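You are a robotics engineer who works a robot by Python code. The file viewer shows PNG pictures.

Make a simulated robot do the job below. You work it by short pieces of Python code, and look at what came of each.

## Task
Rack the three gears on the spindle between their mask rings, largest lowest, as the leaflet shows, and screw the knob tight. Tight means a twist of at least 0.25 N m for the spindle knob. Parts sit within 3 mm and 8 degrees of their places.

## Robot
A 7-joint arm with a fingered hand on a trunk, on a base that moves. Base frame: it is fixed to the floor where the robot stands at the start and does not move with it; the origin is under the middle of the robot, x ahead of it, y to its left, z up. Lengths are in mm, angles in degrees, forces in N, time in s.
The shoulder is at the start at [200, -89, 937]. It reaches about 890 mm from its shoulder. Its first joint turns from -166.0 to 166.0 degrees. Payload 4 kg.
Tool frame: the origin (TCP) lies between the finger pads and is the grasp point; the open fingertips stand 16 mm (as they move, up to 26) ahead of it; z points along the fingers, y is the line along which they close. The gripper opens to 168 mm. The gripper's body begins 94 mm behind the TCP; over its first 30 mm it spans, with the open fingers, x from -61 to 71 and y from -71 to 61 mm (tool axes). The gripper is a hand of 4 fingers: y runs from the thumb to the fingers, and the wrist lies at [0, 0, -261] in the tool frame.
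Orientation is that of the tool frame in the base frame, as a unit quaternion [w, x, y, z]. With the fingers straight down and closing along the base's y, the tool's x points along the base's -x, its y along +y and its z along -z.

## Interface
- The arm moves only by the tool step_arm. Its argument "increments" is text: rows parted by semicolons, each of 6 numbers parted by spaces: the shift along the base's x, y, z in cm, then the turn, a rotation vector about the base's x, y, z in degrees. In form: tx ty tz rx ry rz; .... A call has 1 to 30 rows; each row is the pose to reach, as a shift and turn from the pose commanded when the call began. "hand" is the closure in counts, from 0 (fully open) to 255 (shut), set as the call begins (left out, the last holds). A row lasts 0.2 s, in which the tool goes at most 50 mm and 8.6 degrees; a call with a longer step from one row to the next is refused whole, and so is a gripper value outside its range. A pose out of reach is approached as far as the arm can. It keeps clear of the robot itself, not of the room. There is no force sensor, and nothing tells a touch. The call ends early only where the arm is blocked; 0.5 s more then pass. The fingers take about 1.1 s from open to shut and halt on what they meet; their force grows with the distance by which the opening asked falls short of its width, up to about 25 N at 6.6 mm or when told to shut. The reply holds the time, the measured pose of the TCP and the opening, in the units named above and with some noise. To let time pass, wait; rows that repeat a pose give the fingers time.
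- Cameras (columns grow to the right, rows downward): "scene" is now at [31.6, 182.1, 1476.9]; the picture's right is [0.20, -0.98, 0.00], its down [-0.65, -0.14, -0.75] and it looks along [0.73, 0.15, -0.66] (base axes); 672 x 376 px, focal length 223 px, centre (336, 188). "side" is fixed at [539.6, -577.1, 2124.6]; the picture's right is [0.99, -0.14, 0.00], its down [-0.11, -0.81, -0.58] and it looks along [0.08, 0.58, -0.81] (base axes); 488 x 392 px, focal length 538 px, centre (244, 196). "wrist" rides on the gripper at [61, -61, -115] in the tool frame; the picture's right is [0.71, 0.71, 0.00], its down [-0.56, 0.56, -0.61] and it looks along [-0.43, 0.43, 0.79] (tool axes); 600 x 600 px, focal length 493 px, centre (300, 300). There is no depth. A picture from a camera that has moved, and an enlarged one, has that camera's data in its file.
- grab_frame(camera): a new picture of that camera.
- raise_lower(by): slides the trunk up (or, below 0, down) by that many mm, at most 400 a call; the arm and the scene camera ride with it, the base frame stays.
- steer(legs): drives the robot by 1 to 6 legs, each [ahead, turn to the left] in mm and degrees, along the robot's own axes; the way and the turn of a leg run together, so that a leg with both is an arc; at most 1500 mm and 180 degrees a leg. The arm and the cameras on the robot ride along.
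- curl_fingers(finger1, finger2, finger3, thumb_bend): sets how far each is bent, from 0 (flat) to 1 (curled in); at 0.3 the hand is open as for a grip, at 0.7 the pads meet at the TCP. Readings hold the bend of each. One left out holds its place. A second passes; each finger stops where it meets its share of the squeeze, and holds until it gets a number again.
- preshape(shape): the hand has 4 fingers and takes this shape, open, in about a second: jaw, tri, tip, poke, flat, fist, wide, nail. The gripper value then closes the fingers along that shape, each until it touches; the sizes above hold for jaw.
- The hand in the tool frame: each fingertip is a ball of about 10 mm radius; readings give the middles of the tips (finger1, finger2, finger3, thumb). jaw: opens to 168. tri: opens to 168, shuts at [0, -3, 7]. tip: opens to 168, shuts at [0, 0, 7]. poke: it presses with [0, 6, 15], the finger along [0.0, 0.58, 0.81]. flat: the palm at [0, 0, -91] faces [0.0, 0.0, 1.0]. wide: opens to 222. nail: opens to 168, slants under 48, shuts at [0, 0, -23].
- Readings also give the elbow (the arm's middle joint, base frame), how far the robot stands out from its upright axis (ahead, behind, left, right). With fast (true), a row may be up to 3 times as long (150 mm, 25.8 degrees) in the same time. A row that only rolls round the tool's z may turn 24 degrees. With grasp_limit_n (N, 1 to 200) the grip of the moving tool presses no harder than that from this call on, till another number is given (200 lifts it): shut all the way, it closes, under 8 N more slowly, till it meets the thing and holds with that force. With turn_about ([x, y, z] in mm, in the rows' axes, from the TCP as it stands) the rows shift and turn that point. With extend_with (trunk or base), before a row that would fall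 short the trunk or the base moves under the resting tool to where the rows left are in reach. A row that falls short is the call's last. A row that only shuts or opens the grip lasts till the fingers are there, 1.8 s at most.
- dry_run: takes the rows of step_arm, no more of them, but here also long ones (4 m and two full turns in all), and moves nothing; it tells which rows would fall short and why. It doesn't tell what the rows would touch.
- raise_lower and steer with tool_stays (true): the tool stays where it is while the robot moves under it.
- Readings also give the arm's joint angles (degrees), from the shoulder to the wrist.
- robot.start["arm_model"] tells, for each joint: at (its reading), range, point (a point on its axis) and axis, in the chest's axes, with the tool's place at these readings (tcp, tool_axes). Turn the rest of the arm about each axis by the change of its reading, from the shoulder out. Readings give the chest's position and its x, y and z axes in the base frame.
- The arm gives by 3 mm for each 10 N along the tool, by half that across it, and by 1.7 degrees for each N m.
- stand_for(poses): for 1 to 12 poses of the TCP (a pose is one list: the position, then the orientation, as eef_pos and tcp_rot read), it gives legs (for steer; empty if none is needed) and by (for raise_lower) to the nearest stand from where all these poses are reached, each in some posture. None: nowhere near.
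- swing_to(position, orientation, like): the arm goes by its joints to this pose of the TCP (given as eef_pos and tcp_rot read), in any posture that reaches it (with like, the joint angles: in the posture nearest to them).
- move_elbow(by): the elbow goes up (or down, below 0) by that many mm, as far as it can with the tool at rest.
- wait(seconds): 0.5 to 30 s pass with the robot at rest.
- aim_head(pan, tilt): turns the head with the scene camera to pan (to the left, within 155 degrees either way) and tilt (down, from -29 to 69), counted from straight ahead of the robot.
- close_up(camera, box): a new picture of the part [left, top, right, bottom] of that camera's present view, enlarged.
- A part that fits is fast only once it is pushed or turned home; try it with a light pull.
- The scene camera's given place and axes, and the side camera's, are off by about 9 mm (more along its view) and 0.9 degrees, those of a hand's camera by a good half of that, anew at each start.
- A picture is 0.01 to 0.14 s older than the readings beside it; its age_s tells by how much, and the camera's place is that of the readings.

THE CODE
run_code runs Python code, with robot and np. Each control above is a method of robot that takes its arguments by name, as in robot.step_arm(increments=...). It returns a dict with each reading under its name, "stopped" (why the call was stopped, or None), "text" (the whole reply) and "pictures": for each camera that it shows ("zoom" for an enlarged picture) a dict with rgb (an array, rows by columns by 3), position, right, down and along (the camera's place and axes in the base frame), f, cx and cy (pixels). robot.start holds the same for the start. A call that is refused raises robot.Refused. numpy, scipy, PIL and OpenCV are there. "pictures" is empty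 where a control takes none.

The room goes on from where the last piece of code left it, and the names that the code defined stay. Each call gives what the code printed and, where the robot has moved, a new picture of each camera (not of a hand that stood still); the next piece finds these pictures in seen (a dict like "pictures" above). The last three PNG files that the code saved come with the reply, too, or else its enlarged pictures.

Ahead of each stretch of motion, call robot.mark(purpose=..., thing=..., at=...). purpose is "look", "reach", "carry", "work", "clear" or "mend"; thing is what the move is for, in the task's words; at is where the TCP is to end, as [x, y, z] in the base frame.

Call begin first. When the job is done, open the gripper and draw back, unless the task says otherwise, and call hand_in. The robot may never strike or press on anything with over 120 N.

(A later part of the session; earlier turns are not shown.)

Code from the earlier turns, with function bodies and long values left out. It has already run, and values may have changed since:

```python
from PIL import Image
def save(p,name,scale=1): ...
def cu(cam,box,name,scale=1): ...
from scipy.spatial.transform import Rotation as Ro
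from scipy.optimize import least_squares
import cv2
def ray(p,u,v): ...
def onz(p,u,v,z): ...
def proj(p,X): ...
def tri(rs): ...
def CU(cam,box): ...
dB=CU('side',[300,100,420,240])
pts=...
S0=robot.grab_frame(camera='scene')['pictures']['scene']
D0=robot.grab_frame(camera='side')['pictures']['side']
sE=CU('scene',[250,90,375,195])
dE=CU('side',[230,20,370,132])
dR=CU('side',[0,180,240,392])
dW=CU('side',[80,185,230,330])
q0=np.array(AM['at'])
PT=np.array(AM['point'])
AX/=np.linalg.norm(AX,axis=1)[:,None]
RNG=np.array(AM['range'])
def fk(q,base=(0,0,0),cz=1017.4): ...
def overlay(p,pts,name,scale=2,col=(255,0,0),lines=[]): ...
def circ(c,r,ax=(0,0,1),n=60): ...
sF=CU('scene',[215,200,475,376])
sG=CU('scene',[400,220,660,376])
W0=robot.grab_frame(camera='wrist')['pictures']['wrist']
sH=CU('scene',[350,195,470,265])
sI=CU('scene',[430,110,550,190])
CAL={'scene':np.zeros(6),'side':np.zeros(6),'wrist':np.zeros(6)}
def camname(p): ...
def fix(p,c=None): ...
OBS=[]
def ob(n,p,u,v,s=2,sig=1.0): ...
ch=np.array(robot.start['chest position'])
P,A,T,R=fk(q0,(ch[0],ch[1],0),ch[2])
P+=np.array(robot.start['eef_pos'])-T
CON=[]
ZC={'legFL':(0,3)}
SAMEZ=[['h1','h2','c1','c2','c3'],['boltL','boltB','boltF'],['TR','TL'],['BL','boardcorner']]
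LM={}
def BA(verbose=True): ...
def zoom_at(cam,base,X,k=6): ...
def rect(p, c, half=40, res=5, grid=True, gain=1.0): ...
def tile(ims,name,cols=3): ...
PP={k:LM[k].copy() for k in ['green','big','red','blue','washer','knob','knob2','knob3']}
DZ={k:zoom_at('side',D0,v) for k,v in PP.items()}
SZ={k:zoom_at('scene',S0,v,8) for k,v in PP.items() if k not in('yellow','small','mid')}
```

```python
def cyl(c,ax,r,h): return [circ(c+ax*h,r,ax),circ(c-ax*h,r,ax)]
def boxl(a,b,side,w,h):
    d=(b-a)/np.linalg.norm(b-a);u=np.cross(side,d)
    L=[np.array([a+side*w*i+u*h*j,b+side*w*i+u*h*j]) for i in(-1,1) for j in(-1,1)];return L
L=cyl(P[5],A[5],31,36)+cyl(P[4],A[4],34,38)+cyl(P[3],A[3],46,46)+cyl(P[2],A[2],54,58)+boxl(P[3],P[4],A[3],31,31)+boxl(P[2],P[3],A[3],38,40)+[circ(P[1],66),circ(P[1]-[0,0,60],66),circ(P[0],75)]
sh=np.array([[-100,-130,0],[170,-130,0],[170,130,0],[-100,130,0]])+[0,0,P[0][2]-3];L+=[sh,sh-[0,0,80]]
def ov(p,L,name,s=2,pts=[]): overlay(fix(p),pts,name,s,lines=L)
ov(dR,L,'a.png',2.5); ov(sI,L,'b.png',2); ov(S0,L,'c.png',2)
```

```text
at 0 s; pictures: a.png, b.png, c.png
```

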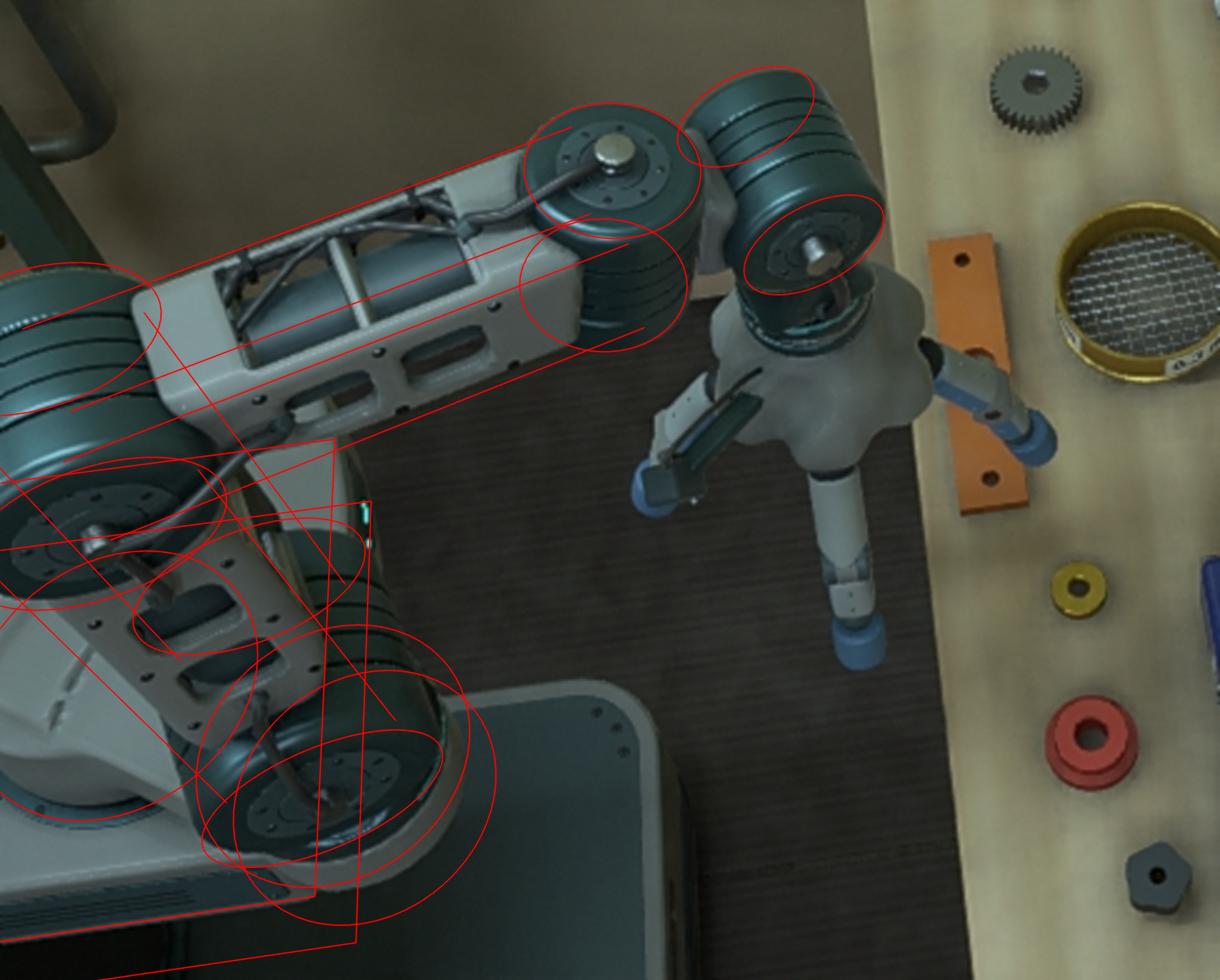

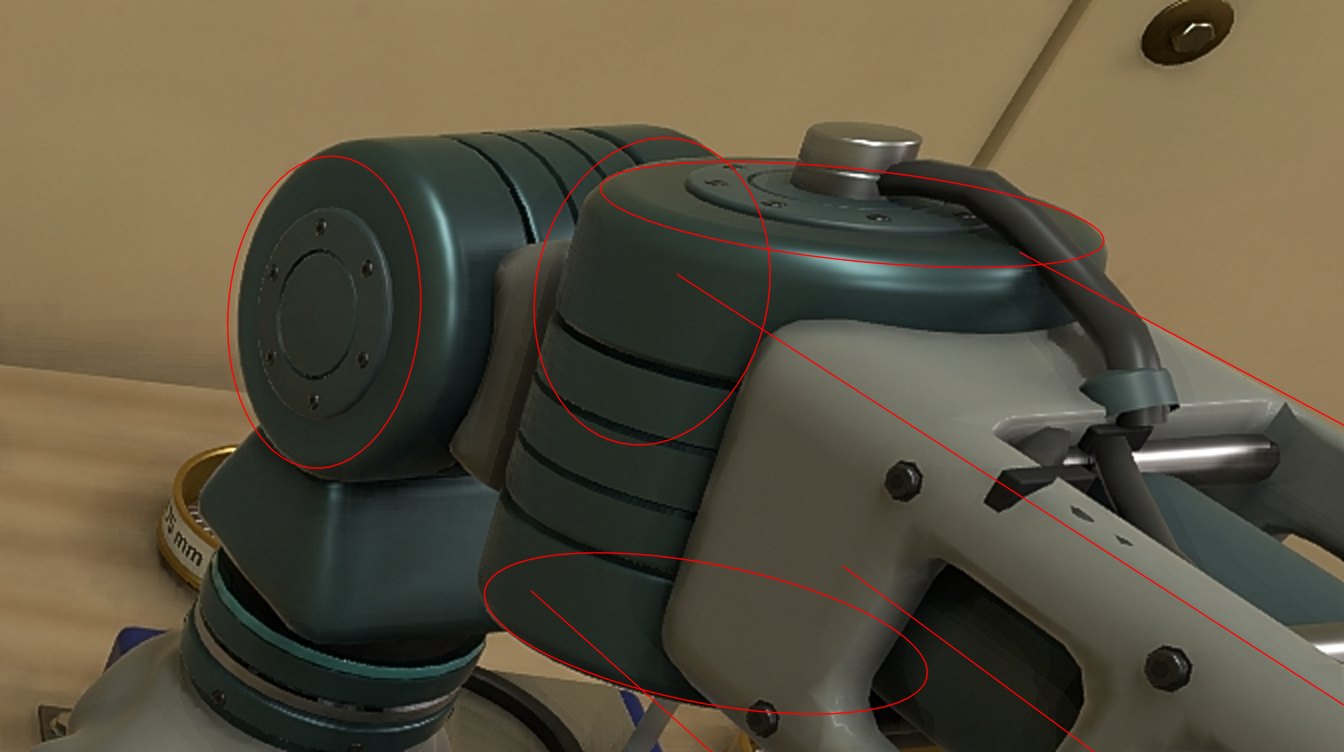

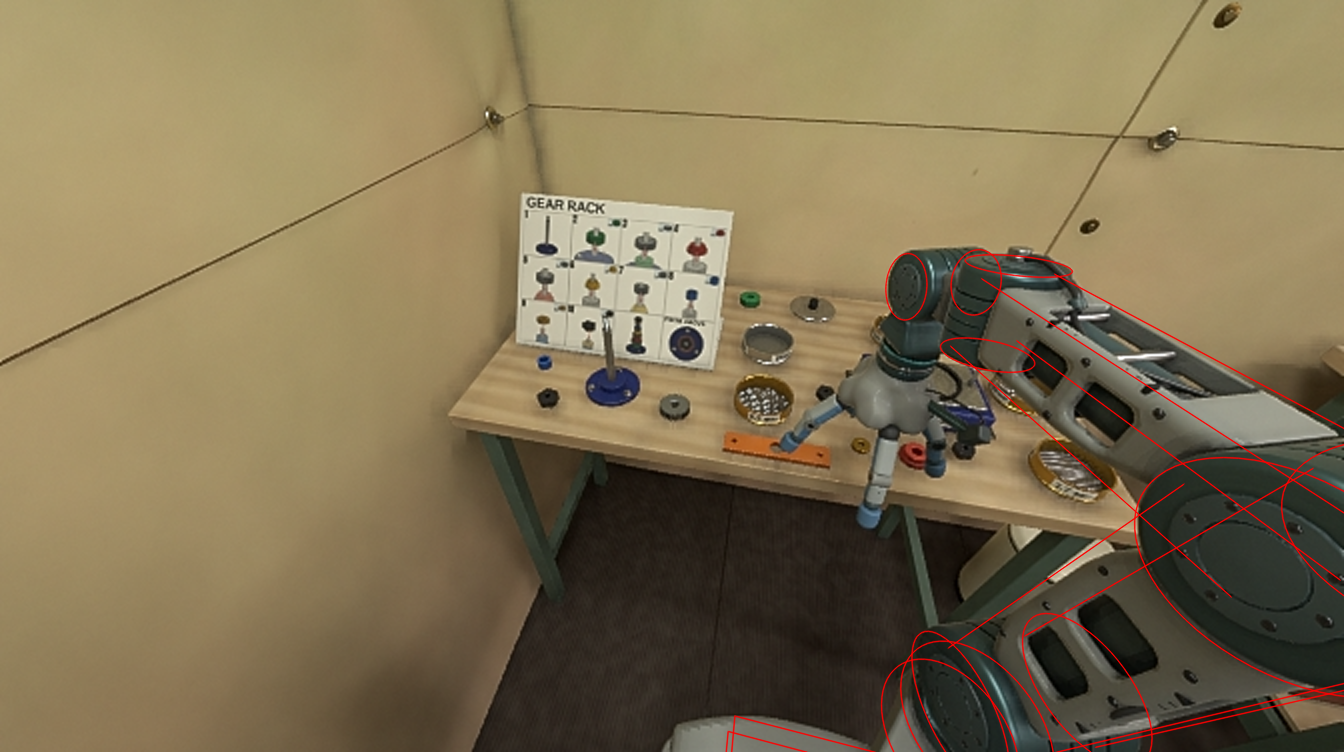

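```python
for u,v in [(520,137),(900,205),(1300,275)]: print('backwall',onz(fix(sF),u/2,v/2,0))
for u,v in [(212,745),(352,400)]: print('leftwall',onz(fix(sF),u/2,v/2,0))
for u,v in [(10,362),(800,492),(1300,568)]: print('table edge',onz(fix(sH),u/2,v/2,880))
for u,v in [(372,428),(398,431),(405,405)]: print('leg',onz(fix(sF),u/2,v/2,0))
sK=CU('scene',[320,330,440,376]); save(sK,'a.png',2)
dK=CU('side',[0,255,110,392]); save(dK,'b.png',2.5)
dL=CU('side',[260,140,350,215]); im=np.asarray(dL['rgb']); Image.fromarray((255*(im/255.)**.6).astype(np.uint8)).resize((976,784),Image.LANCZOS).save('c.png')
```

```text
backwall [1078.    604.14    0.  ]
backwall [1080.59  -99.56    0.  ]
backwall [1086.15 -759.65    0.  ]
leftwall [146.82 700.     0.  ]
leftwall [557.13 707.64  -0.  ]
table edge [494.82 228.76 880.  ]
table edge [497.83  -4.51 880.  ]
table edge [ 501.81 -142.26  880.  ]
leg [525.63 661.83   0.  ]
leg [529.73 622.82  -0.  ]
leg [567.06 627.05   0.  ]
at 0 s; pictures: a.png, b.png, c.png
```

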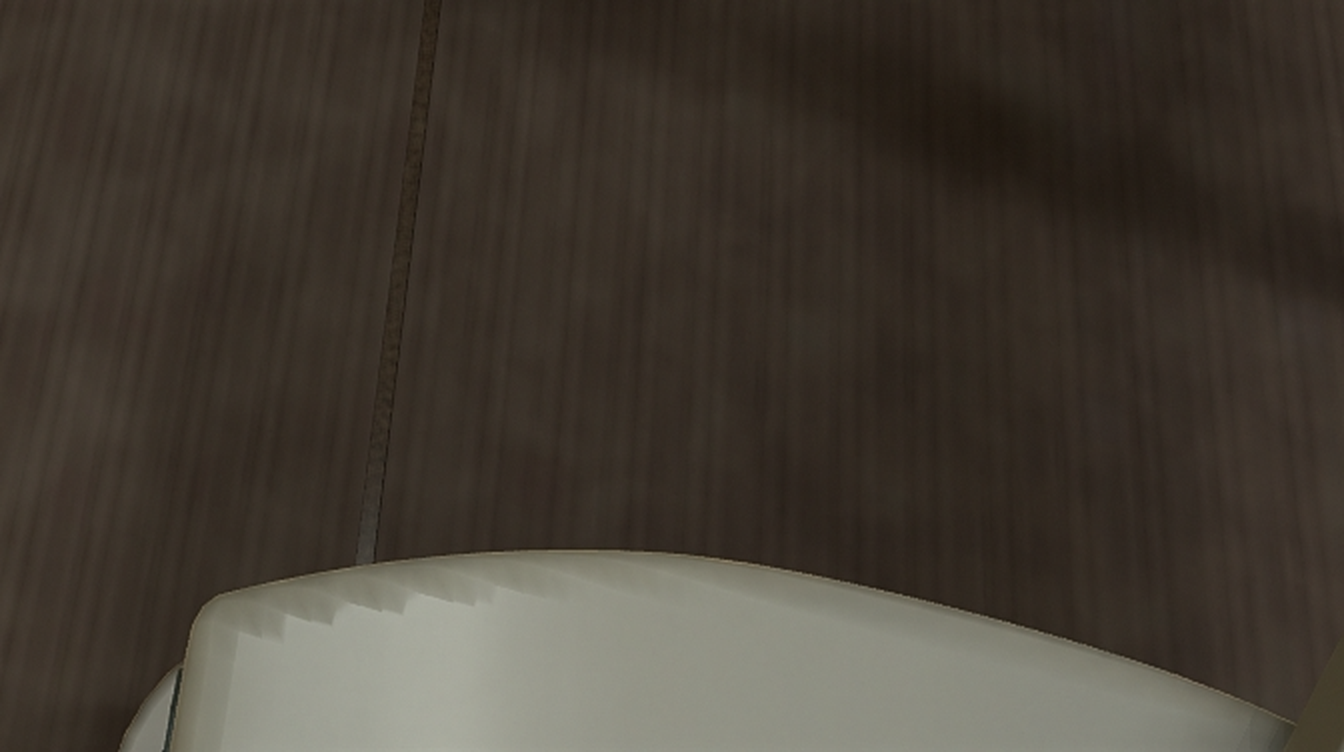

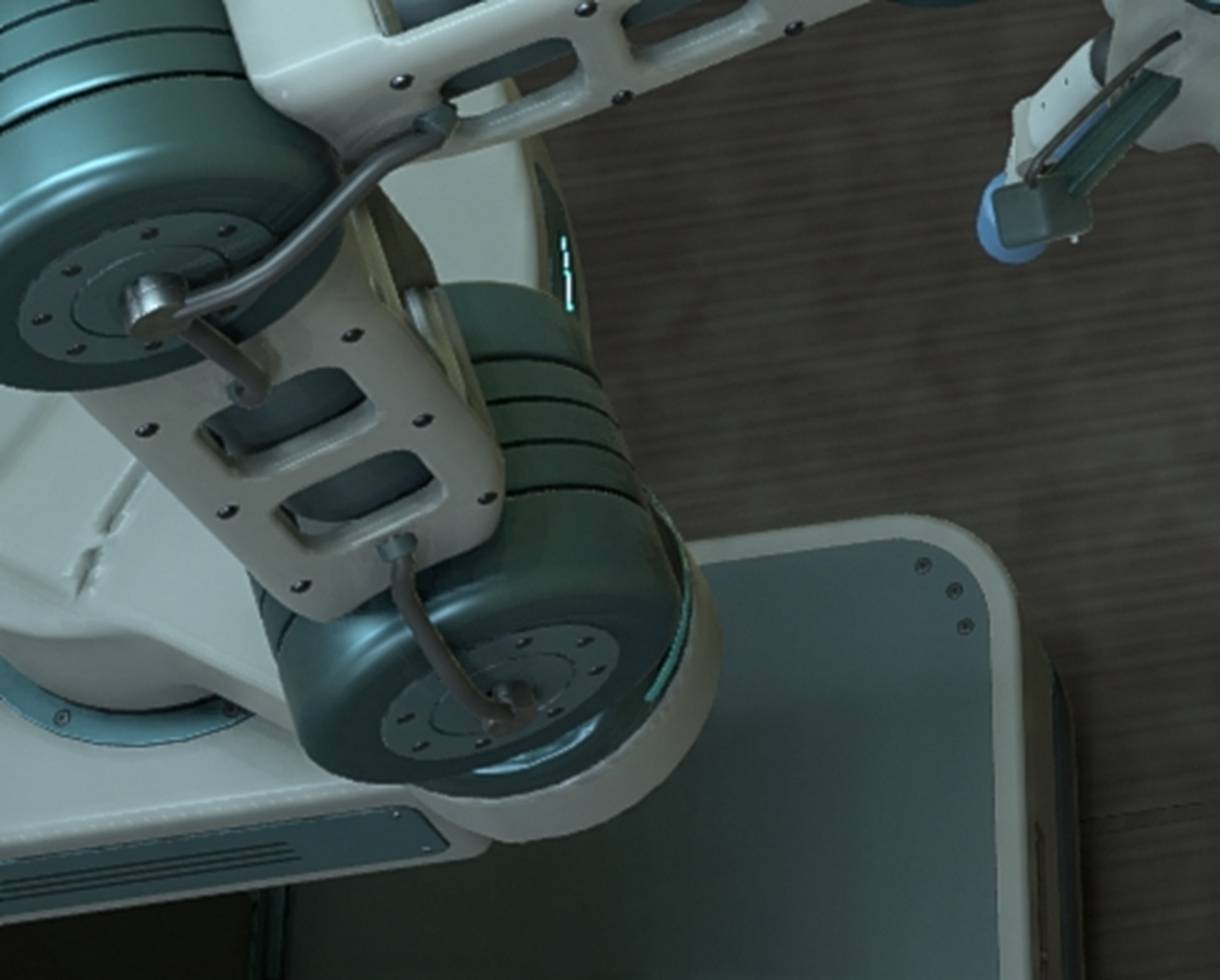

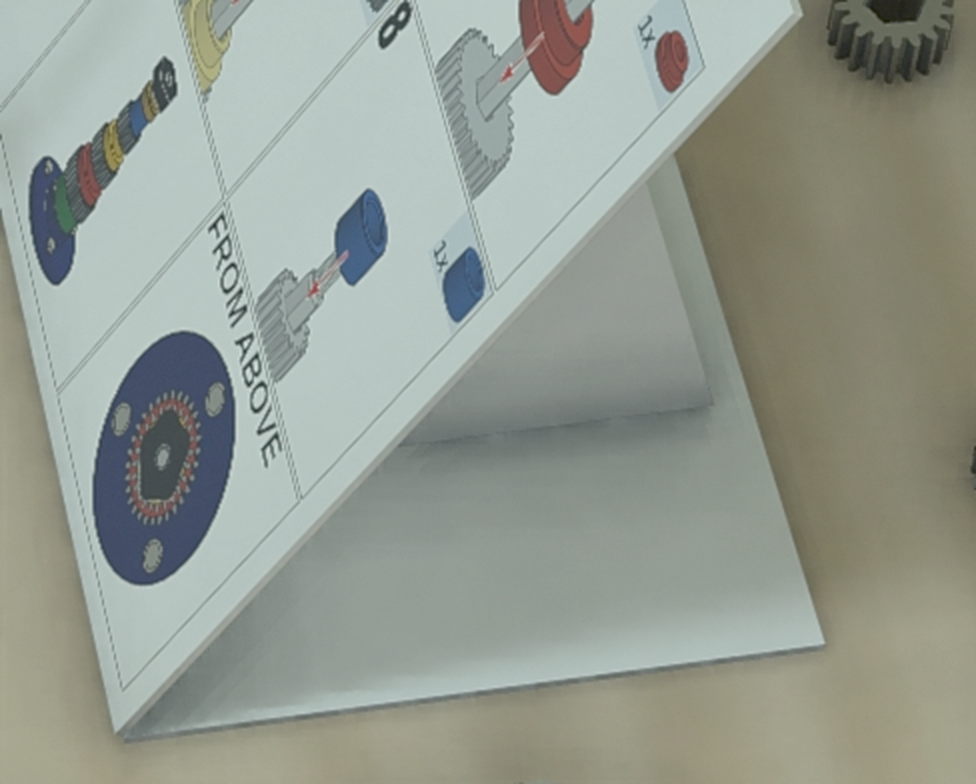

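```python
for z in (855,830):
    print(z,[onz(fix(sK),u/2,v/2,z) for u,v in [(205,603),(560,550),(900,595),(1290,722)]])
print('corner',tri([ray(fix(sK),210/2,603/2),ray(fix(dK),512/2.5,80/2.5)]))
print('ring',onz(fix(dK),110/2.5,745/2.5,857.7),'edge',onz(fix(dK),200/2.5,815/2.5,857.7))
print('prop',onz(fix(dL),712/2,405/2,884),onz(fix(dL),824/2,643/2,884),onz(fix(dL),120/2,738/2,884))
o,d=ray(fix(dL),647/2,185/2); y=onz(fix(dL),712/2,405/2,884)[1]; print(o+d*(y-o[1])/d[1])
# clearance model
def cylpts(c,ax,r,h,n=20,m=5,rnd=5):
    out=[circ(c+ax*t,r,ax,n+1)[:-1] for t in np.linspace(-h+rnd,h-rnd,m)]
    for s in(-1,1): out+=[circ(c+ax*h*s,r-rnd,ax,n+1)[:-1],circ(c+ax*h*s,r*.45,ax,9)[:-1]]
    return np.vstack(out)
def boxpts(a,b,side,w,h,m=30):
    d=(b-a)/np.linalg.norm(b-a);u=np.cross(side,d)
    return np.array([a+(b-a)*t+side*w*i+u*h*j for t in np.linspace(0,1,m) for i in(-1,0,1) for j in(-1,0,1) if i or j])
Pc,Ac,Tc,Rc=fk(q0,(0,0,0),0)
def toolpts(op=45):
    H=[circ([0,0,z],r,(0,0,1),25)[:-1] for z,r in [(-91,55),(-105,65),(-120,65),(-135,62),(-150,48),(-165,36),(-190,36),(-205,40),(-225,40)]]
    H.append(np.array([[63+a,-63+b,-120+c] for a in(-14,14) for b in(-14,14) for c in(-14,14)]))
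    for d in [(1,0),(0,1),(-1,0),(0,-1)]:
        for r,z,w in [(47,-95,14),(47+.3*(op-10)+5,-40,14),(op,12,11)]:
            H.append(circ([d[0]*r,d[1]*r,z],w,(0,0,1),9)[:-1])
    return np.vstack(H)
BODY={0:np.vstack([cylpts(Pc[1]-[0,0,38],np.array([0,0,1.]),64,42),cylpts(Pc[0]+[0,0,40],np.array([0,0,1.]),70,38)]),
 1:cylpts(Pc[2],Ac[2],55,60),2:np.vstack([boxpts(Pc[2],Pc[3],Ac[3],38,40),cylpts(Pc[3],Ac[3],47,48)]),
 3:np.vstack([boxpts(Pc[3],Pc[4],Ac[3],31,31,50),cylpts(Pc[4],Ac[4],35,39,32)]),4:np.vstack([cylpts(Pc[5],Ac[5],32,37),boxpts(Pc[4],Pc[5],Ac[5],24,24,8)]),
 6:toolpts()@Rc.T+Tc}
def links(q,base,cz):
    R=Ro.from_euler('z',base[2],degrees=True).as_matrix();t=np.array([base[0],base[1],cz],float);out={}
    for i in range(7):
        Ri=Ro.from_rotvec(AX[i]*np.radians(q[i]-q0[i])).as_matrix()
        t=t+R@(PT[i]-Ri@PT[i]);R=R@Ri
        if i in BODY: out[i]=BODY[i]@R.T+t
    return out
def sdbox(X,c,h,R=np.eye(3)):
    d=np.abs((X-c)@R)-h
    return np.linalg.norm(np.maximum(d,0),axis=1)+np.minimum(d.max(1),0)
def setboard():
    global BC,BH,BR
    top=(LM['TL']+LM['TR'])/2;bot=(LM['BL']+LM['boardcorner'])/2
    ey=LM['TL']-LM['TR'];ey/=np.linalg.norm(ey);es=top-bot;es-=ey*(es@ey);Ls=np.linalg.norm(es);es/=Ls;en=np.cross(ey,es)
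    BR=np.array([es,ey,en]).T;BC=(top+bot)/2+en*2.5;BH=np.array([Ls/2,210,2.5])
setboard();print(BC,BH,BR)
def obst(X):
    o={'board':sdbox(X,BC,BH,BR),'back':1080-X[:,0],'left':705-X[:,1]}
    w=(X-[890,0,884])@np.array([0.93,0,0.37])
    o['prop']=np.maximum.reduce([w,np.abs(X[:,1]-444)-118,-((X-BC)@BR[:,2]),X[:,2]-1100])
    o['spindle']=np.hypot(np.maximum(np.hypot(X[:,0]-623.5,X[:,1]-412.6)-8,0),np.maximum(X[:,2]-1044,0))
    return o
def clear(q,base,cz=1106.4,detail=False):
    L=links(q,base,cz);res={}
    for i,X in L.items():
        for k,v in obst(X).items(): res[(i,k)]=v.min()
    if detail: return sorted([(round(float(v),1),k) for k,v in res.items()])[:4]
    return res
def ik(p,R,base,cz=1106.4,q1=None,qi=None):
    qi=np.array(q0 if qi is None else qi,float)
    def f(q):
        _,_,T,Rr=fk(q,base,cz)
        return np.r_[T-p,Ro.from_matrix(Rr@R.T).as_rotvec()*300,[(q[0]-q1)*0.05] if q1 is not None else [],(q-qi)*0.001]
    s=least_squares(f,np.clip(qi,RNG[:,0]+.1,RNG[:,1]-.1),bounds=(RNG[:,0],RNG[:,1]))
    return s.x,np.linalg.norm(s.fun[:6])
RD=Ro.from_quat([0,1,0,0]).as_matrix()
def Rt(yaw,tx=0,ty=0):
    # tx,ty: lean of the wrist toward +x,+y (deg)
    return Ro.from_rotvec(np.radians([-ty,tx,0])).as_matrix()@Ro.from_euler('z',yaw,degrees=True).as_matrix()@RD
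for b in [(300,330,0),(260,330,0)]:
  for k in ['yellow','small','mid','green']:
    for tx,ty in [(0,0),(6,0),(10,0),(0,-10),(6,-10)]:
        p=PP[k].copy();p[2]=904
        az=np.degrees(np.arctan2(p[1]-b[1],p[0]-b[0]-60))
        q,e=ik(p,Rt(-45,tx,ty),b,q1=-az,qi=[-az,0,50,70,0,60,0])
        print(b,k,tx,ty,np.round(q),round(e,1),clear(q,b,detail=True)[:2])
```

```text
855 [array([147.79, 191.22, 855.  ]), array([170.81, 123.93, 855.  ]), array([177.65,  57.74, 855.  ]), array([173.39, -15.29, 855.  ])]
830 [array([152.26, 191.7 , 830.  ]), array([176.22, 121.66, 830.  ]), array([183.34,  52.76, 830.  ]), array([178.9 , -23.25, 830.  ])]
corner (array([154.55, 188.92, 802.76]), [3.6, 3.6])
ring [ 45.46 -77.69 857.7 ] edge [  77.15 -105.82  857.7 ]
prop [891.26 317.84 884.  ] [902.39 235.57 884.  ] [711.45 233.46 884.  ]
[861.99 317.84 984.47]
[ 785.89  444.12 1014.51] [149.77 210.     2.5 ] [[ 0.5  -0.01  0.87]
 [ 0.01  1.    0.01]
 [ 0.87  0.   -0.5 ]]
(300, 330, 0) yellow 0 0 [-19.  -0.  41.  80.  -0.  59. -26.] 0.0 [(5.3, (6, 'prop')), (24.6, (3, 'board'))]
(300, 330, 0) yellow 6 0 [-19.   2.  47.  69.  -5.  69. -23.] 0.0 [(20.2, (6, 'prop')), (32.6, (3, 'board'))]
(300, 330, 0) yellow 10 0 [-19.   3.  52.  61. -11.  76. -18.] 0.0 [(24.9, (6, 'prop')), (29.0, (3, 'board'))]
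(300, 330, 0) yellow 0 -10 [-19.   8.  39.  84. -17.  53. -21.] 0.0 [(4.7, (6, 'prop')), (26.5, (3, 'board'))]
(300, 330, 0) yellow 6 -10 [-19.  10.  46.  73. -25.  63. -14.] 0.0 [(19.5, (6, 'prop')), (34.7, (3, 'board'))]
(300, 330, 0) small 0 0 [-10.  -0.  40.  82.  -0.  58. -35.] 0.0 [(22.2, (6, 'prop')), (35.6, (3, 'board'))]
(300, 330, 0) small 6 0 [-10.   1.  46.  72.  -3.  68. -33.] 0.0 [(30.2, (6, 'back')), (37.0, (6, 'prop'))]
(300, 330, 0) small 10 0 [-10.   2.  51.  64.  -6.  76. -31.] 0.0 [(22.6, (6, 'back')), (23.4, (4, 'back'))]
(300, 330, 0) small 0 -10 [-10.   9.  39.  84. -18.  55. -29.] 0.0 [(21.6, (6, 'prop')), (35.9, (3, 'board'))]
(300, 330, 0) small 6 -10 [-10.  10.  46.  72. -25.  65. -22.] 0.0 [(30.3, (6, 'back')), (36.4, (6, 'prop'))]
(300, 330, 0) mid 0 0 [  4.  -0.  39.  83.  -0.  58. -49.] 0.0 [(36.0, (6, 'back')), (39.3, (3, 'board'))]
(300, 330, 0) mid 6 0 [  4.  -0.  45.  72.   1.  68. -50.] 0.0 [(23.8, (6, 'back')), (39.4, (4, 'back'))]
(300, 330, 0) mid 10 0 [  4.  -1.  50.  64.   2.  75. -51.] 0.0 [(16.2, (6, 'back')), (20.7, (4, 'back'))]
(300, 330, 0) mid 0 -10 [  4.   9.  42.  80. -19.  59. -42.] 0.0 [(34.3, (3, 'board')), (36.0, (6, 'back'))]
(300, 330, 0) mid 6 -10 [  4.   9.  49.  68. -25.  70. -35.] 0.0 [(23.9, (6, 'back')), (35.4, (3, 'board'))]
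(300, 330, 0) green 0 0 [ 13.  -0.  43.  76.  -0.  61. -58.] 0.0 [(34.0, (6, 'back')), (41.5, (3, 'board'))]
(300, 330, 0) green 6 0 [ 13.  -1.  50.  65.   4.  71. -61.] 0.0 [(21.8, (6, 'back')), (32.4, (4, 'back'))]
(300, 330, 0) green 10 0 [ 13.  -3.  55.  55.  10.  79. -66.] 0.0 [(12.6, (4, 'back')), (14.1, (6, 'back'))]
(300, 330, 0) green 0 -10 [ 13.   9.  48.  70. -22.  65. -47.] 0.0 [(34.0, (6, 'back')), (59.1, (3, 'board'))]
(300, 330, 0) green 6 -10 [ 13.   9.  57.  53. -33.  77. -35.] 0.0 [(21.9, (6, 'back')), (35.2, (4, 'back'))]
(260, 330, 0) yellow 0 0 [-18.  -0.  50.  64.  -0.  66. -27.] 0.0 [(5.3, (6, 'prop')), (15.6, (3, 'board'))]
(260, 330, 0) yellow 6 0 [-18.   2.  59.  48.  -8.  79. -21.] 0.0 [(14.6, (3, 'board')), (20.2, (6, 'prop'))]
(260, 330, 0) yellow 10 0 [-20.   7.  65.  37. -24.  86.  -9.] 8.1 [(1.7, (3, 'board')), (19.9, (6, 'prop'))]
(260, 330, 0) yellow 0 -10 [-18.   8.  48.  68. -20.  60. -17.] 0.0 [(4.7, (6, 'prop')), (18.0, (3, 'board'))]
(260, 330, 0) yellow 6 -10 [-18.  11.  61.  46. -42.  74.   2.] 0.0 [(8.2, (3, 'board')), (19.5, (6, 'prop'))]
(260, 330, 0) small 0 0 [-10.  -0.  49.  66.  -0.  65. -35.] 0.0 [(22.2, (6, 'prop')), (25.1, (3, 'board'))]
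(260, 330, 0) small 6 0 [-10.   1.  57.  51.  -4.  78. -32.] 0.0 [(19.7, (3, 'board')), (30.2, (6, 'back'))]
(260, 330, 0) small 10 0 [-13.   8.  66.  36. -19.  88. -21.] 2.9 [(1.4, (3, 'board')), (23.5, (4, 'back'))]
(260, 330, 0) small 0 -10 [-10.   8.  49.  67. -22.  62. -24.] 0.0 [(21.6, (6, 'prop')), (24.6, (3, 'board'))]
(260, 330, 0) small 6 -10 [ -5.   5.  63.  43. -47.  76.   0.] 1.2 [(5.4, (3, 'board')), (31.3, (6, 'back'))]
(260, 330, 0) mid 0 0 [  4.  -0.  48.  67.  -0.  65. -49.] 0.0 [(28.2, (3, 'board')), (36.0, (6, 'back'))]
(260, 330, 0) mid 6 0 [  4.  -0.  57.  52.   2.  77. -50.] 0.0 [(21.5, (3, 'board')), (23.8, (6, 'back'))]
(260, 330, 0) mid 10 0 [  4.  -2.  66.  36.  13.  88. -60.] 0.0 [(1.8, (3, 'board')), (16.2, (6, 'back'))]
(260, 330, 0) mid 0 -10 [  4.   9.  52.  62. -25.  67. -35.] 0.0 [(21.2, (3, 'board')), (36.0, (6, 'back'))]
(260, 330, 0) mid 6 -10 [  8.   6.  63.  43. -44.  78. -16.] 7.4 [(5.5, (3, 'board')), (30.1, (6, 'back'))]
(260, 330, 0) green 0 0 [ 13.  -0.  53.  58.  -0.  69. -58.] 0.0 [(26.6, (3, 'board')), (34.0, (6, 'back'))]
(260, 330, 0) green 6 0 [ 13.  -2.  64.  38.  10.  83. -65.] 0.0 [(6.7, (3, 'board')), (21.8, (6, 'back'))]
(260, 330, 0) green 10 0 [ 13.   0.  79.  11. -12. 100. -46.] 5.3 [(-1.9, (3, 'board')), (19.3, (6, 'back'))]
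(260, 330, 0) green 0 -10 [ 17.   5.  64.  40. -43.  76. -25.] 1.1 [(34.8, (6, 'back')), (59.4, (4, 'back'))]
(260, 330, 0) green 6 -10 [ 15.   6.  64.  40. -38.  80. -28.] 20.4 [(38.3, (6, 'back')), (52.5, (3, 'board'))]
at 0 s; pictures: none, as the robot has not moved
```

```python
def show(r,keys=('time','eef_pos','tcp_rot','width','bend','joint angles','robot x, y, heading','chest position','stopped')):
    print('; '.join(f"{k}={r.get(k)}" for k in keys))
robot.mark(purpose='reach',thing='green mask ring',at=[981,182,904])
r=robot.raise_lower(by=89); show(r)
bx,by,bh=r['robot x, y, heading']
tx,ty=286,325
a=np.degrees(np.arctan2(ty-by,tx-bx)); d=np.hypot(tx-bx,ty-by)
r=robot.steer(legs=[[0,float(a-bh)],[float(d),0],[0,float(-a)]],tool_stays=True); print(r['text'])
```

```text
time=1.6; eef_pos=[463.2, 3.6, 1076.5]; tcp_rot=[0.0, 0.0, 1.0, 0.0]; width=168.0; bend=[0.3, 0.3, 0.3, 0.3]; joint angles=[32.6, -52.1, -9.5, 113.3, 0.0, 76.3, -70.4]; robot x, y, heading=[2.4, -1.6, -0.1]; chest position=[-0.6, 0.2, 1105.7]; stopped=None
time: 20.1
eef_pos: [463.3, 3.1, 1076.7]
tcp_rot: [0.0, 0.001, 1.0, 0.0]
width: 168.0
shape: jaw
bend: [0.3, 0.3, 0.3, 0.3]
fingertips: [[93.6, 0.3, 7.2], [0.2, 93.1, 6.7], [-93.7, -0.5, 6.2], [0.3, -92.3, 6.8]]
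joint angles: [131.1, -24.3, -20.0, 122.5, 0.5, 77.6, -150.5]
elbow: [319.1, 252.1, 1364.3]
trunk travel left (down, up): [-589.0, 1.0]
robot x, y, heading: [293.0, 327.5, 46.4]
stands out: [260.0, 263.0, 267.0, 429.0]
chest position: [291.3, 324.8, 1104.2]
chest axes: [[0.686, 0.7276, 0.0001], [-0.7276, 0.686, 0.0], [0.0, -0.0001, 1.0]]
head pan, tilt: [11.8, 41.5]
stopped in leg 3: the robot was blocked (the scanner: something stands in the base's way); the commanded pose is now the measured one
at 20 s; pictures: scene, wrist, side
```

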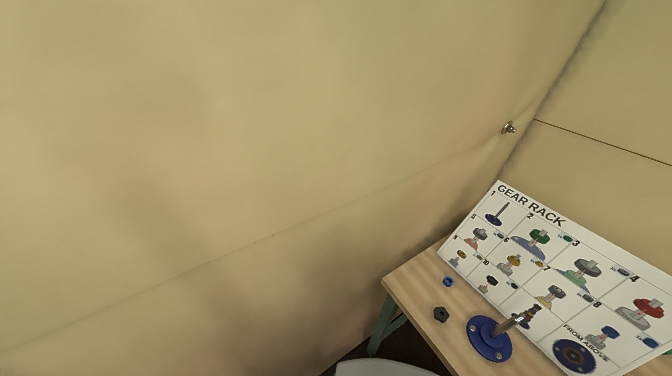

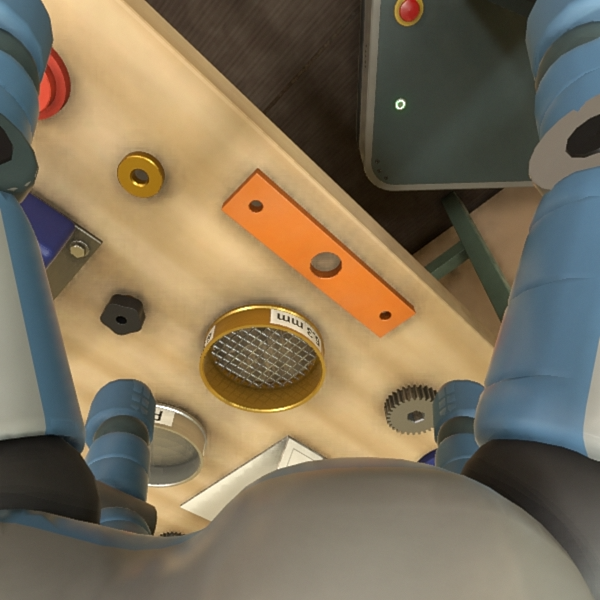

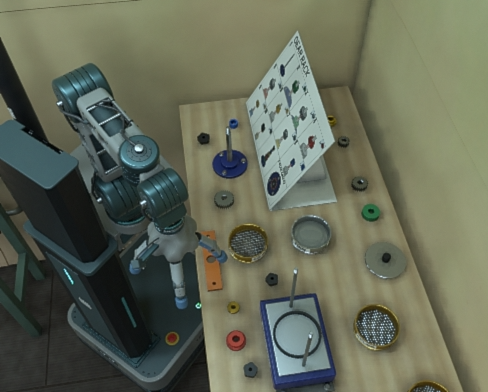

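```python
W1=seen['wrist']; S1=seen['scene']; st1=r
robot.mark(purpose='look',thing='spindle',at=[463,3,1077])
r=robot.aim_head(pan=-60,tilt=52); show(r)
def base_of(r):
    c=r['chest position'];ax=r['chest axes'][0];return (c[0],c[1],np.degrees(np.arctan2(ax[1],ax[0]))),c[2]
B,CZ=base_of(r);print(B,CZ)
P,A,T,R=fk(r['joint angles'],B,CZ);print(T,r['eef_pos'])
def obst(X):
    o={'board':sdbox(X,BC,BH,BR),'back':1080-X[:,0],'left':705-X[:,1]}
    w=(X-[892,0,884])@np.array([0.96,0,0.28])
    o['prop']=np.maximum.reduce([w,np.abs(X[:,1]-444)-128,-((X-BC)@BR[:,2]),X[:,2]-1110])
    o['spindle']=np.hypot(np.maximum(np.hypot(X[:,0]-623.5,X[:,1]-412.6)-8,0),np.maximum(X[:,2]-1044,0))
    return o
for k in ['yellow','small','mid','green']:
    for dq in (0,15,30):
      for tx in (0,3):
        p=PP[k].copy();p[2]=904
        az=np.degrees(np.arctan2(p[1]-P[0][1],p[0]-P[0][0]))
        q,e=ik(p,Rt(45,tx,0),B,CZ,q1=B[2]-az+dq,qi=[B[2]-az+dq,-dq,50,70,0,60,-120])
        print(k,dq,tx,np.round(q),round(e,1),clear(q,B,CZ,detail=True)[:2])
dM=CU('side',[40,60,240,260]); save(dM,'a.png',2)
```

```text
time=21.9; eef_pos=[463.3, 3.1, 1076.7]; tcp_rot=[0.0, 0.001, 1.0, 0.0]; width=168.0; bend=[0.3, 0.3, 0.3, 0.3]; joint angles=[131.1, -24.3, -20.0, 122.5, 0.5, 77.6, -150.5]; robot x, y, heading=[293.0, 327.5, 46.4]; chest position=[291.3, 324.7, 1104.2]; stopped=None
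(291.3, 324.7, np.float64(46.68563718301367)) 1104.2
[ 462.7     2.25 1075.37] [463.3, 3.1, 1076.7]
yellow 0 0 [  32.   -0.   44.   74.   -0.   62. -120.] 0.0 [(21.3, (3, 'board')), (21.3, (6, 'prop'))]
yellow 0 3 [  32.    1.   47.   68.   -2.   67. -119.] 0.0 [(21.5, (6, 'prop')), (24.4, (3, 'board'))]
yellow 15 0 [  47.  -20.   46.   71.   -0.   63. -115.] 0.0 [(19.3, (3, 'board')), (21.3, (6, 'prop'))]
yellow 15 3 [  47.  -19.   49.   65.   -3.   69. -113.] 0.0 [(21.5, (6, 'prop')), (22.4, (3, 'board'))]
yellow 30 0 [  62.  -39.   52.   60.   -0.   68. -111.] 0.0 [(13.5, (3, 'board')), (21.3, (6, 'prop'))]
yellow 30 3 [  62.  -38.   56.   53.   -4.   74. -108.] 0.0 [(15.6, (3, 'board')), (21.5, (6, 'prop'))]
small 0 0 [  40.   -0.   44.   74.   -0.   62. -128.] 0.0 [(30.4, (3, 'board')), (38.7, (6, 'prop'))]
small 0 3 [  40.    0.   48.   68.   -1.   68. -128.] 0.0 [(32.8, (3, 'board')), (36.2, (6, 'back'))]
small 15 0 [  55.  -20.   46.   71.   -0.   63. -123.] 0.0 [(27.7, (3, 'board')), (38.7, (6, 'prop'))]
small 15 3 [  55.  -20.   49.   64.   -2.   69. -122.] 0.0 [(30.2, (3, 'board')), (36.2, (6, 'back'))]
small 30 0 [  70.  -39.   52.   60.   -0.   68. -119.] 0.0 [(20.6, (3, 'board')), (38.7, (6, 'prop'))]
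small 30 3 [  70.  -39.   56.   52.   -3.   74. -117.] 0.0 [(19.3, (3, 'board')), (36.2, (6, 'back'))]
mid 0 0 [  54.   -0.   46.   70.   -0.   64. -143.] 0.0 [(30.2, (3, 'board')), (36.0, (6, 'back'))]
mid 0 3 [  54.   -0.   50.   64.    1.   69. -143.] 0.0 [(29.8, (6, 'back')), (31.4, (3, 'board'))]
mid 15 0 [  69.  -20.   48.   67.   -0.   65. -138.] 0.0 [(28.2, (3, 'board')), (36.0, (6, 'back'))]
mid 15 3 [  69.  -20.   52.   60.    0.   71. -138.] 0.0 [(28.0, (3, 'board')), (29.8, (6, 'back'))]
mid 30 0 [  84.  -39.   54.   56.   -0.   70. -133.] 0.0 [(19.5, (3, 'board')), (36.0, (6, 'back'))]
mid 30 3 [  84.  -39.   59.   47.   -0.   77. -133.] 0.0 [(14.7, (3, 'board')), (29.8, (6, 'back'))]
green 0 0 [  63.   -0.   52.   59.   -0.   68. -151.] 0.0 [(28.0, (3, 'board')), (34.0, (6, 'back'))]
green 0 3 [  63.   -1.   57.   52.    3.   75. -153.] 0.0 [(21.8, (3, 'board')), (27.8, (6, 'back'))]
green 15 0 [  78.  -20.   55.   55.   -0.   70. -146.] 0.0 [(22.8, (3, 'board')), (34.0, (6, 'back'))]
green 15 3 [  78.  -20.   59.   46.    3.   77. -148.] 0.0 [(15.0, (3, 'board')), (27.8, (6, 'back'))]
green 30 0 [  93.  -39.   63.   39.   -0.   78. -142.] 0.0 [(9.6, (3, 'board')), (34.0, (6, 'back'))]
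green 30 3 [  91.  -38.   71.   24.    9.   88. -150.] 0.0 [(-0.8, (3, 'board')), (27.8, (6, 'back'))]
at 22 s; pictures: scene, wrist, side, a.png
```

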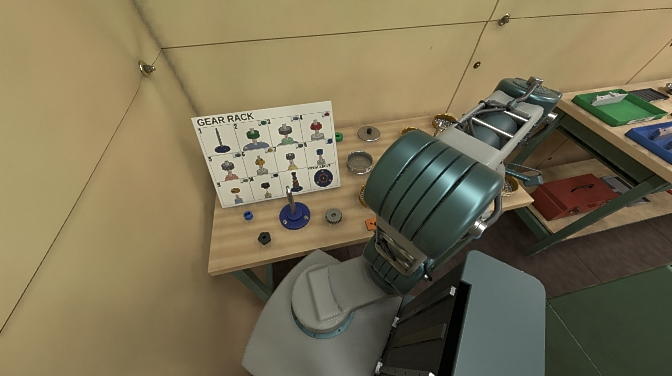

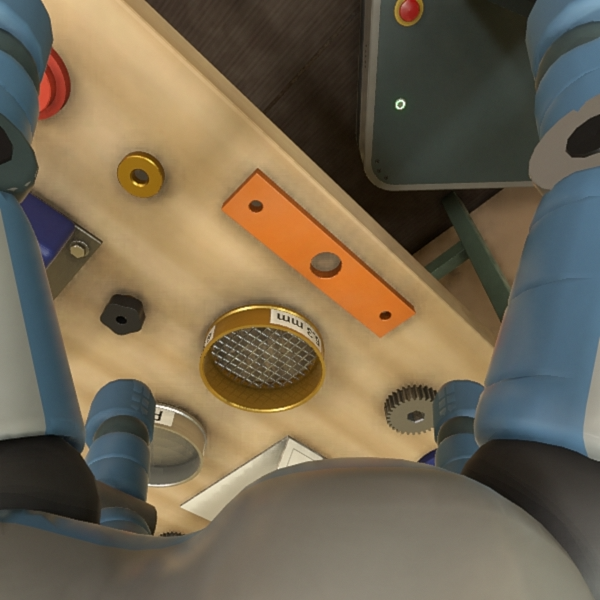

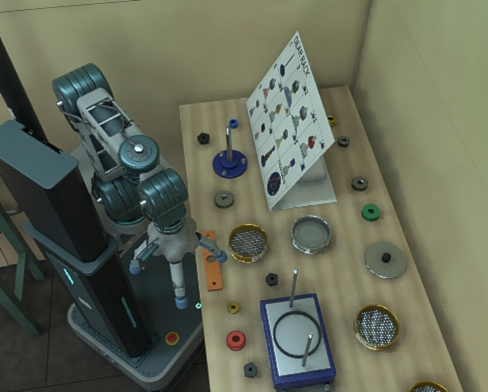

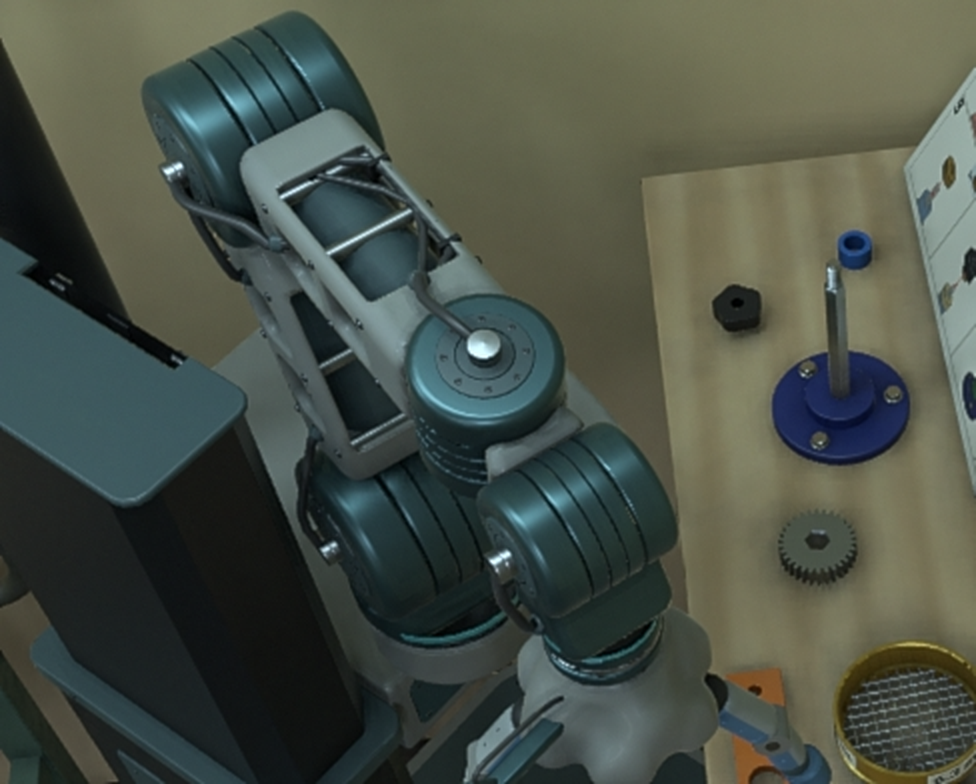

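```python
from scipy.ndimage import map_coordinates, gaussian_filter
S2=seen['scene']
def samp(p,X,sig=0.7):
    key='_sm%g'%sig
    if key not in p: p[key]=gaussian_filter(np.asarray(p['rgb']).astype(float),(sig,sig,0))
    u=proj(fix(p),X.reshape(-1,3))-.5
    return np.stack([map_coordinates(p[key][...,k],[u[:,1],u[:,0]],order=1,cval=np.nan) for k in range(3)],-1).reshape(X.shape[:-1]+(3,))
def edges(p,c,r,w=1.5,arc=(0,360),n=90,Rm=np.eye(3),thr=0):
    t=np.radians(np.linspace(arc[0],arc[1],n,endpoint=False));s=np.linspace(-w,w,41)
    D=np.stack([np.cos(t),np.sin(t),0*t],-1)@Rm.T
    X=np.array(c)+D[:,None,:]*(r+s)[None,:,None]
    I=samp(p,X);g=np.linalg.norm(np.gradient(I,axis=1),axis=2)/(s[1]-s[0]);g=np.nan_to_num(g)
    k=g.argmax(1);ok=(k>1)&(k<39)&(g.max(1)>thr);k=np.clip(k,1,39);i=np.arange(n)
    den=g[i,k-1]-2*g[i,k]+g[i,k+1];dk=np.where(den<0,.5*(g[i,k-1]-g[i,k+1])/np.where(den<0,den,-1),0)
    E=np.array(c)+D*(r+s[k]+dk*(s[1]-s[0]))[:,None]
    return E[ok],g.max(1)[ok]
def fitc(p,c,r,w=(2.5,1.2,.6),arc=(0,360),fixr=False,Rm=np.eye(3)):
    c=np.array(c,float)
    for ww in w:
        E,g=edges(p,c,r,ww,arc,Rm=Rm);e=(E-c)@Rm;wt=np.sqrt(np.minimum(g/np.median(g),1.5))
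        s=least_squares(lambda x:(np.hypot(e[:,0]-x[0],e[:,1]-x[1])-(r if fixr else x[2]))*wt,[0,0,r],loss='cauchy',f_scale=.15)
        c=c+Rm@np.array([s.x[0],s.x[1],0]);r=r if fixr else s.x[2]
    return c,r,float(np.median(np.abs(s.fun))),len(E)
s2A=zoom_at('scene',S2,np.array([623.5,412.6,930]),7); s2T=zoom_at('scene',S2,np.array([623.5,412.6,1020]),8); s2B=zoom_at('scene',S2,LM['big'],8); s2K=zoom_at('scene',S2,np.array([600,535,900]),7)
s2L=CU('scene',[185,95,345,215])
ov(s2A,[],'a.png',2,[LM[k] for k in ['boltL','boltB','boltF']]); ov(s2T,[],'b.png',2,[LM['tip']]); ov(s2L,[],'c.png',2,[LM[k] for k in ['TL','TR','BL','boardcorner','green']])
```

```text
at 22 s; pictures: a.png, b.png, c.png
```

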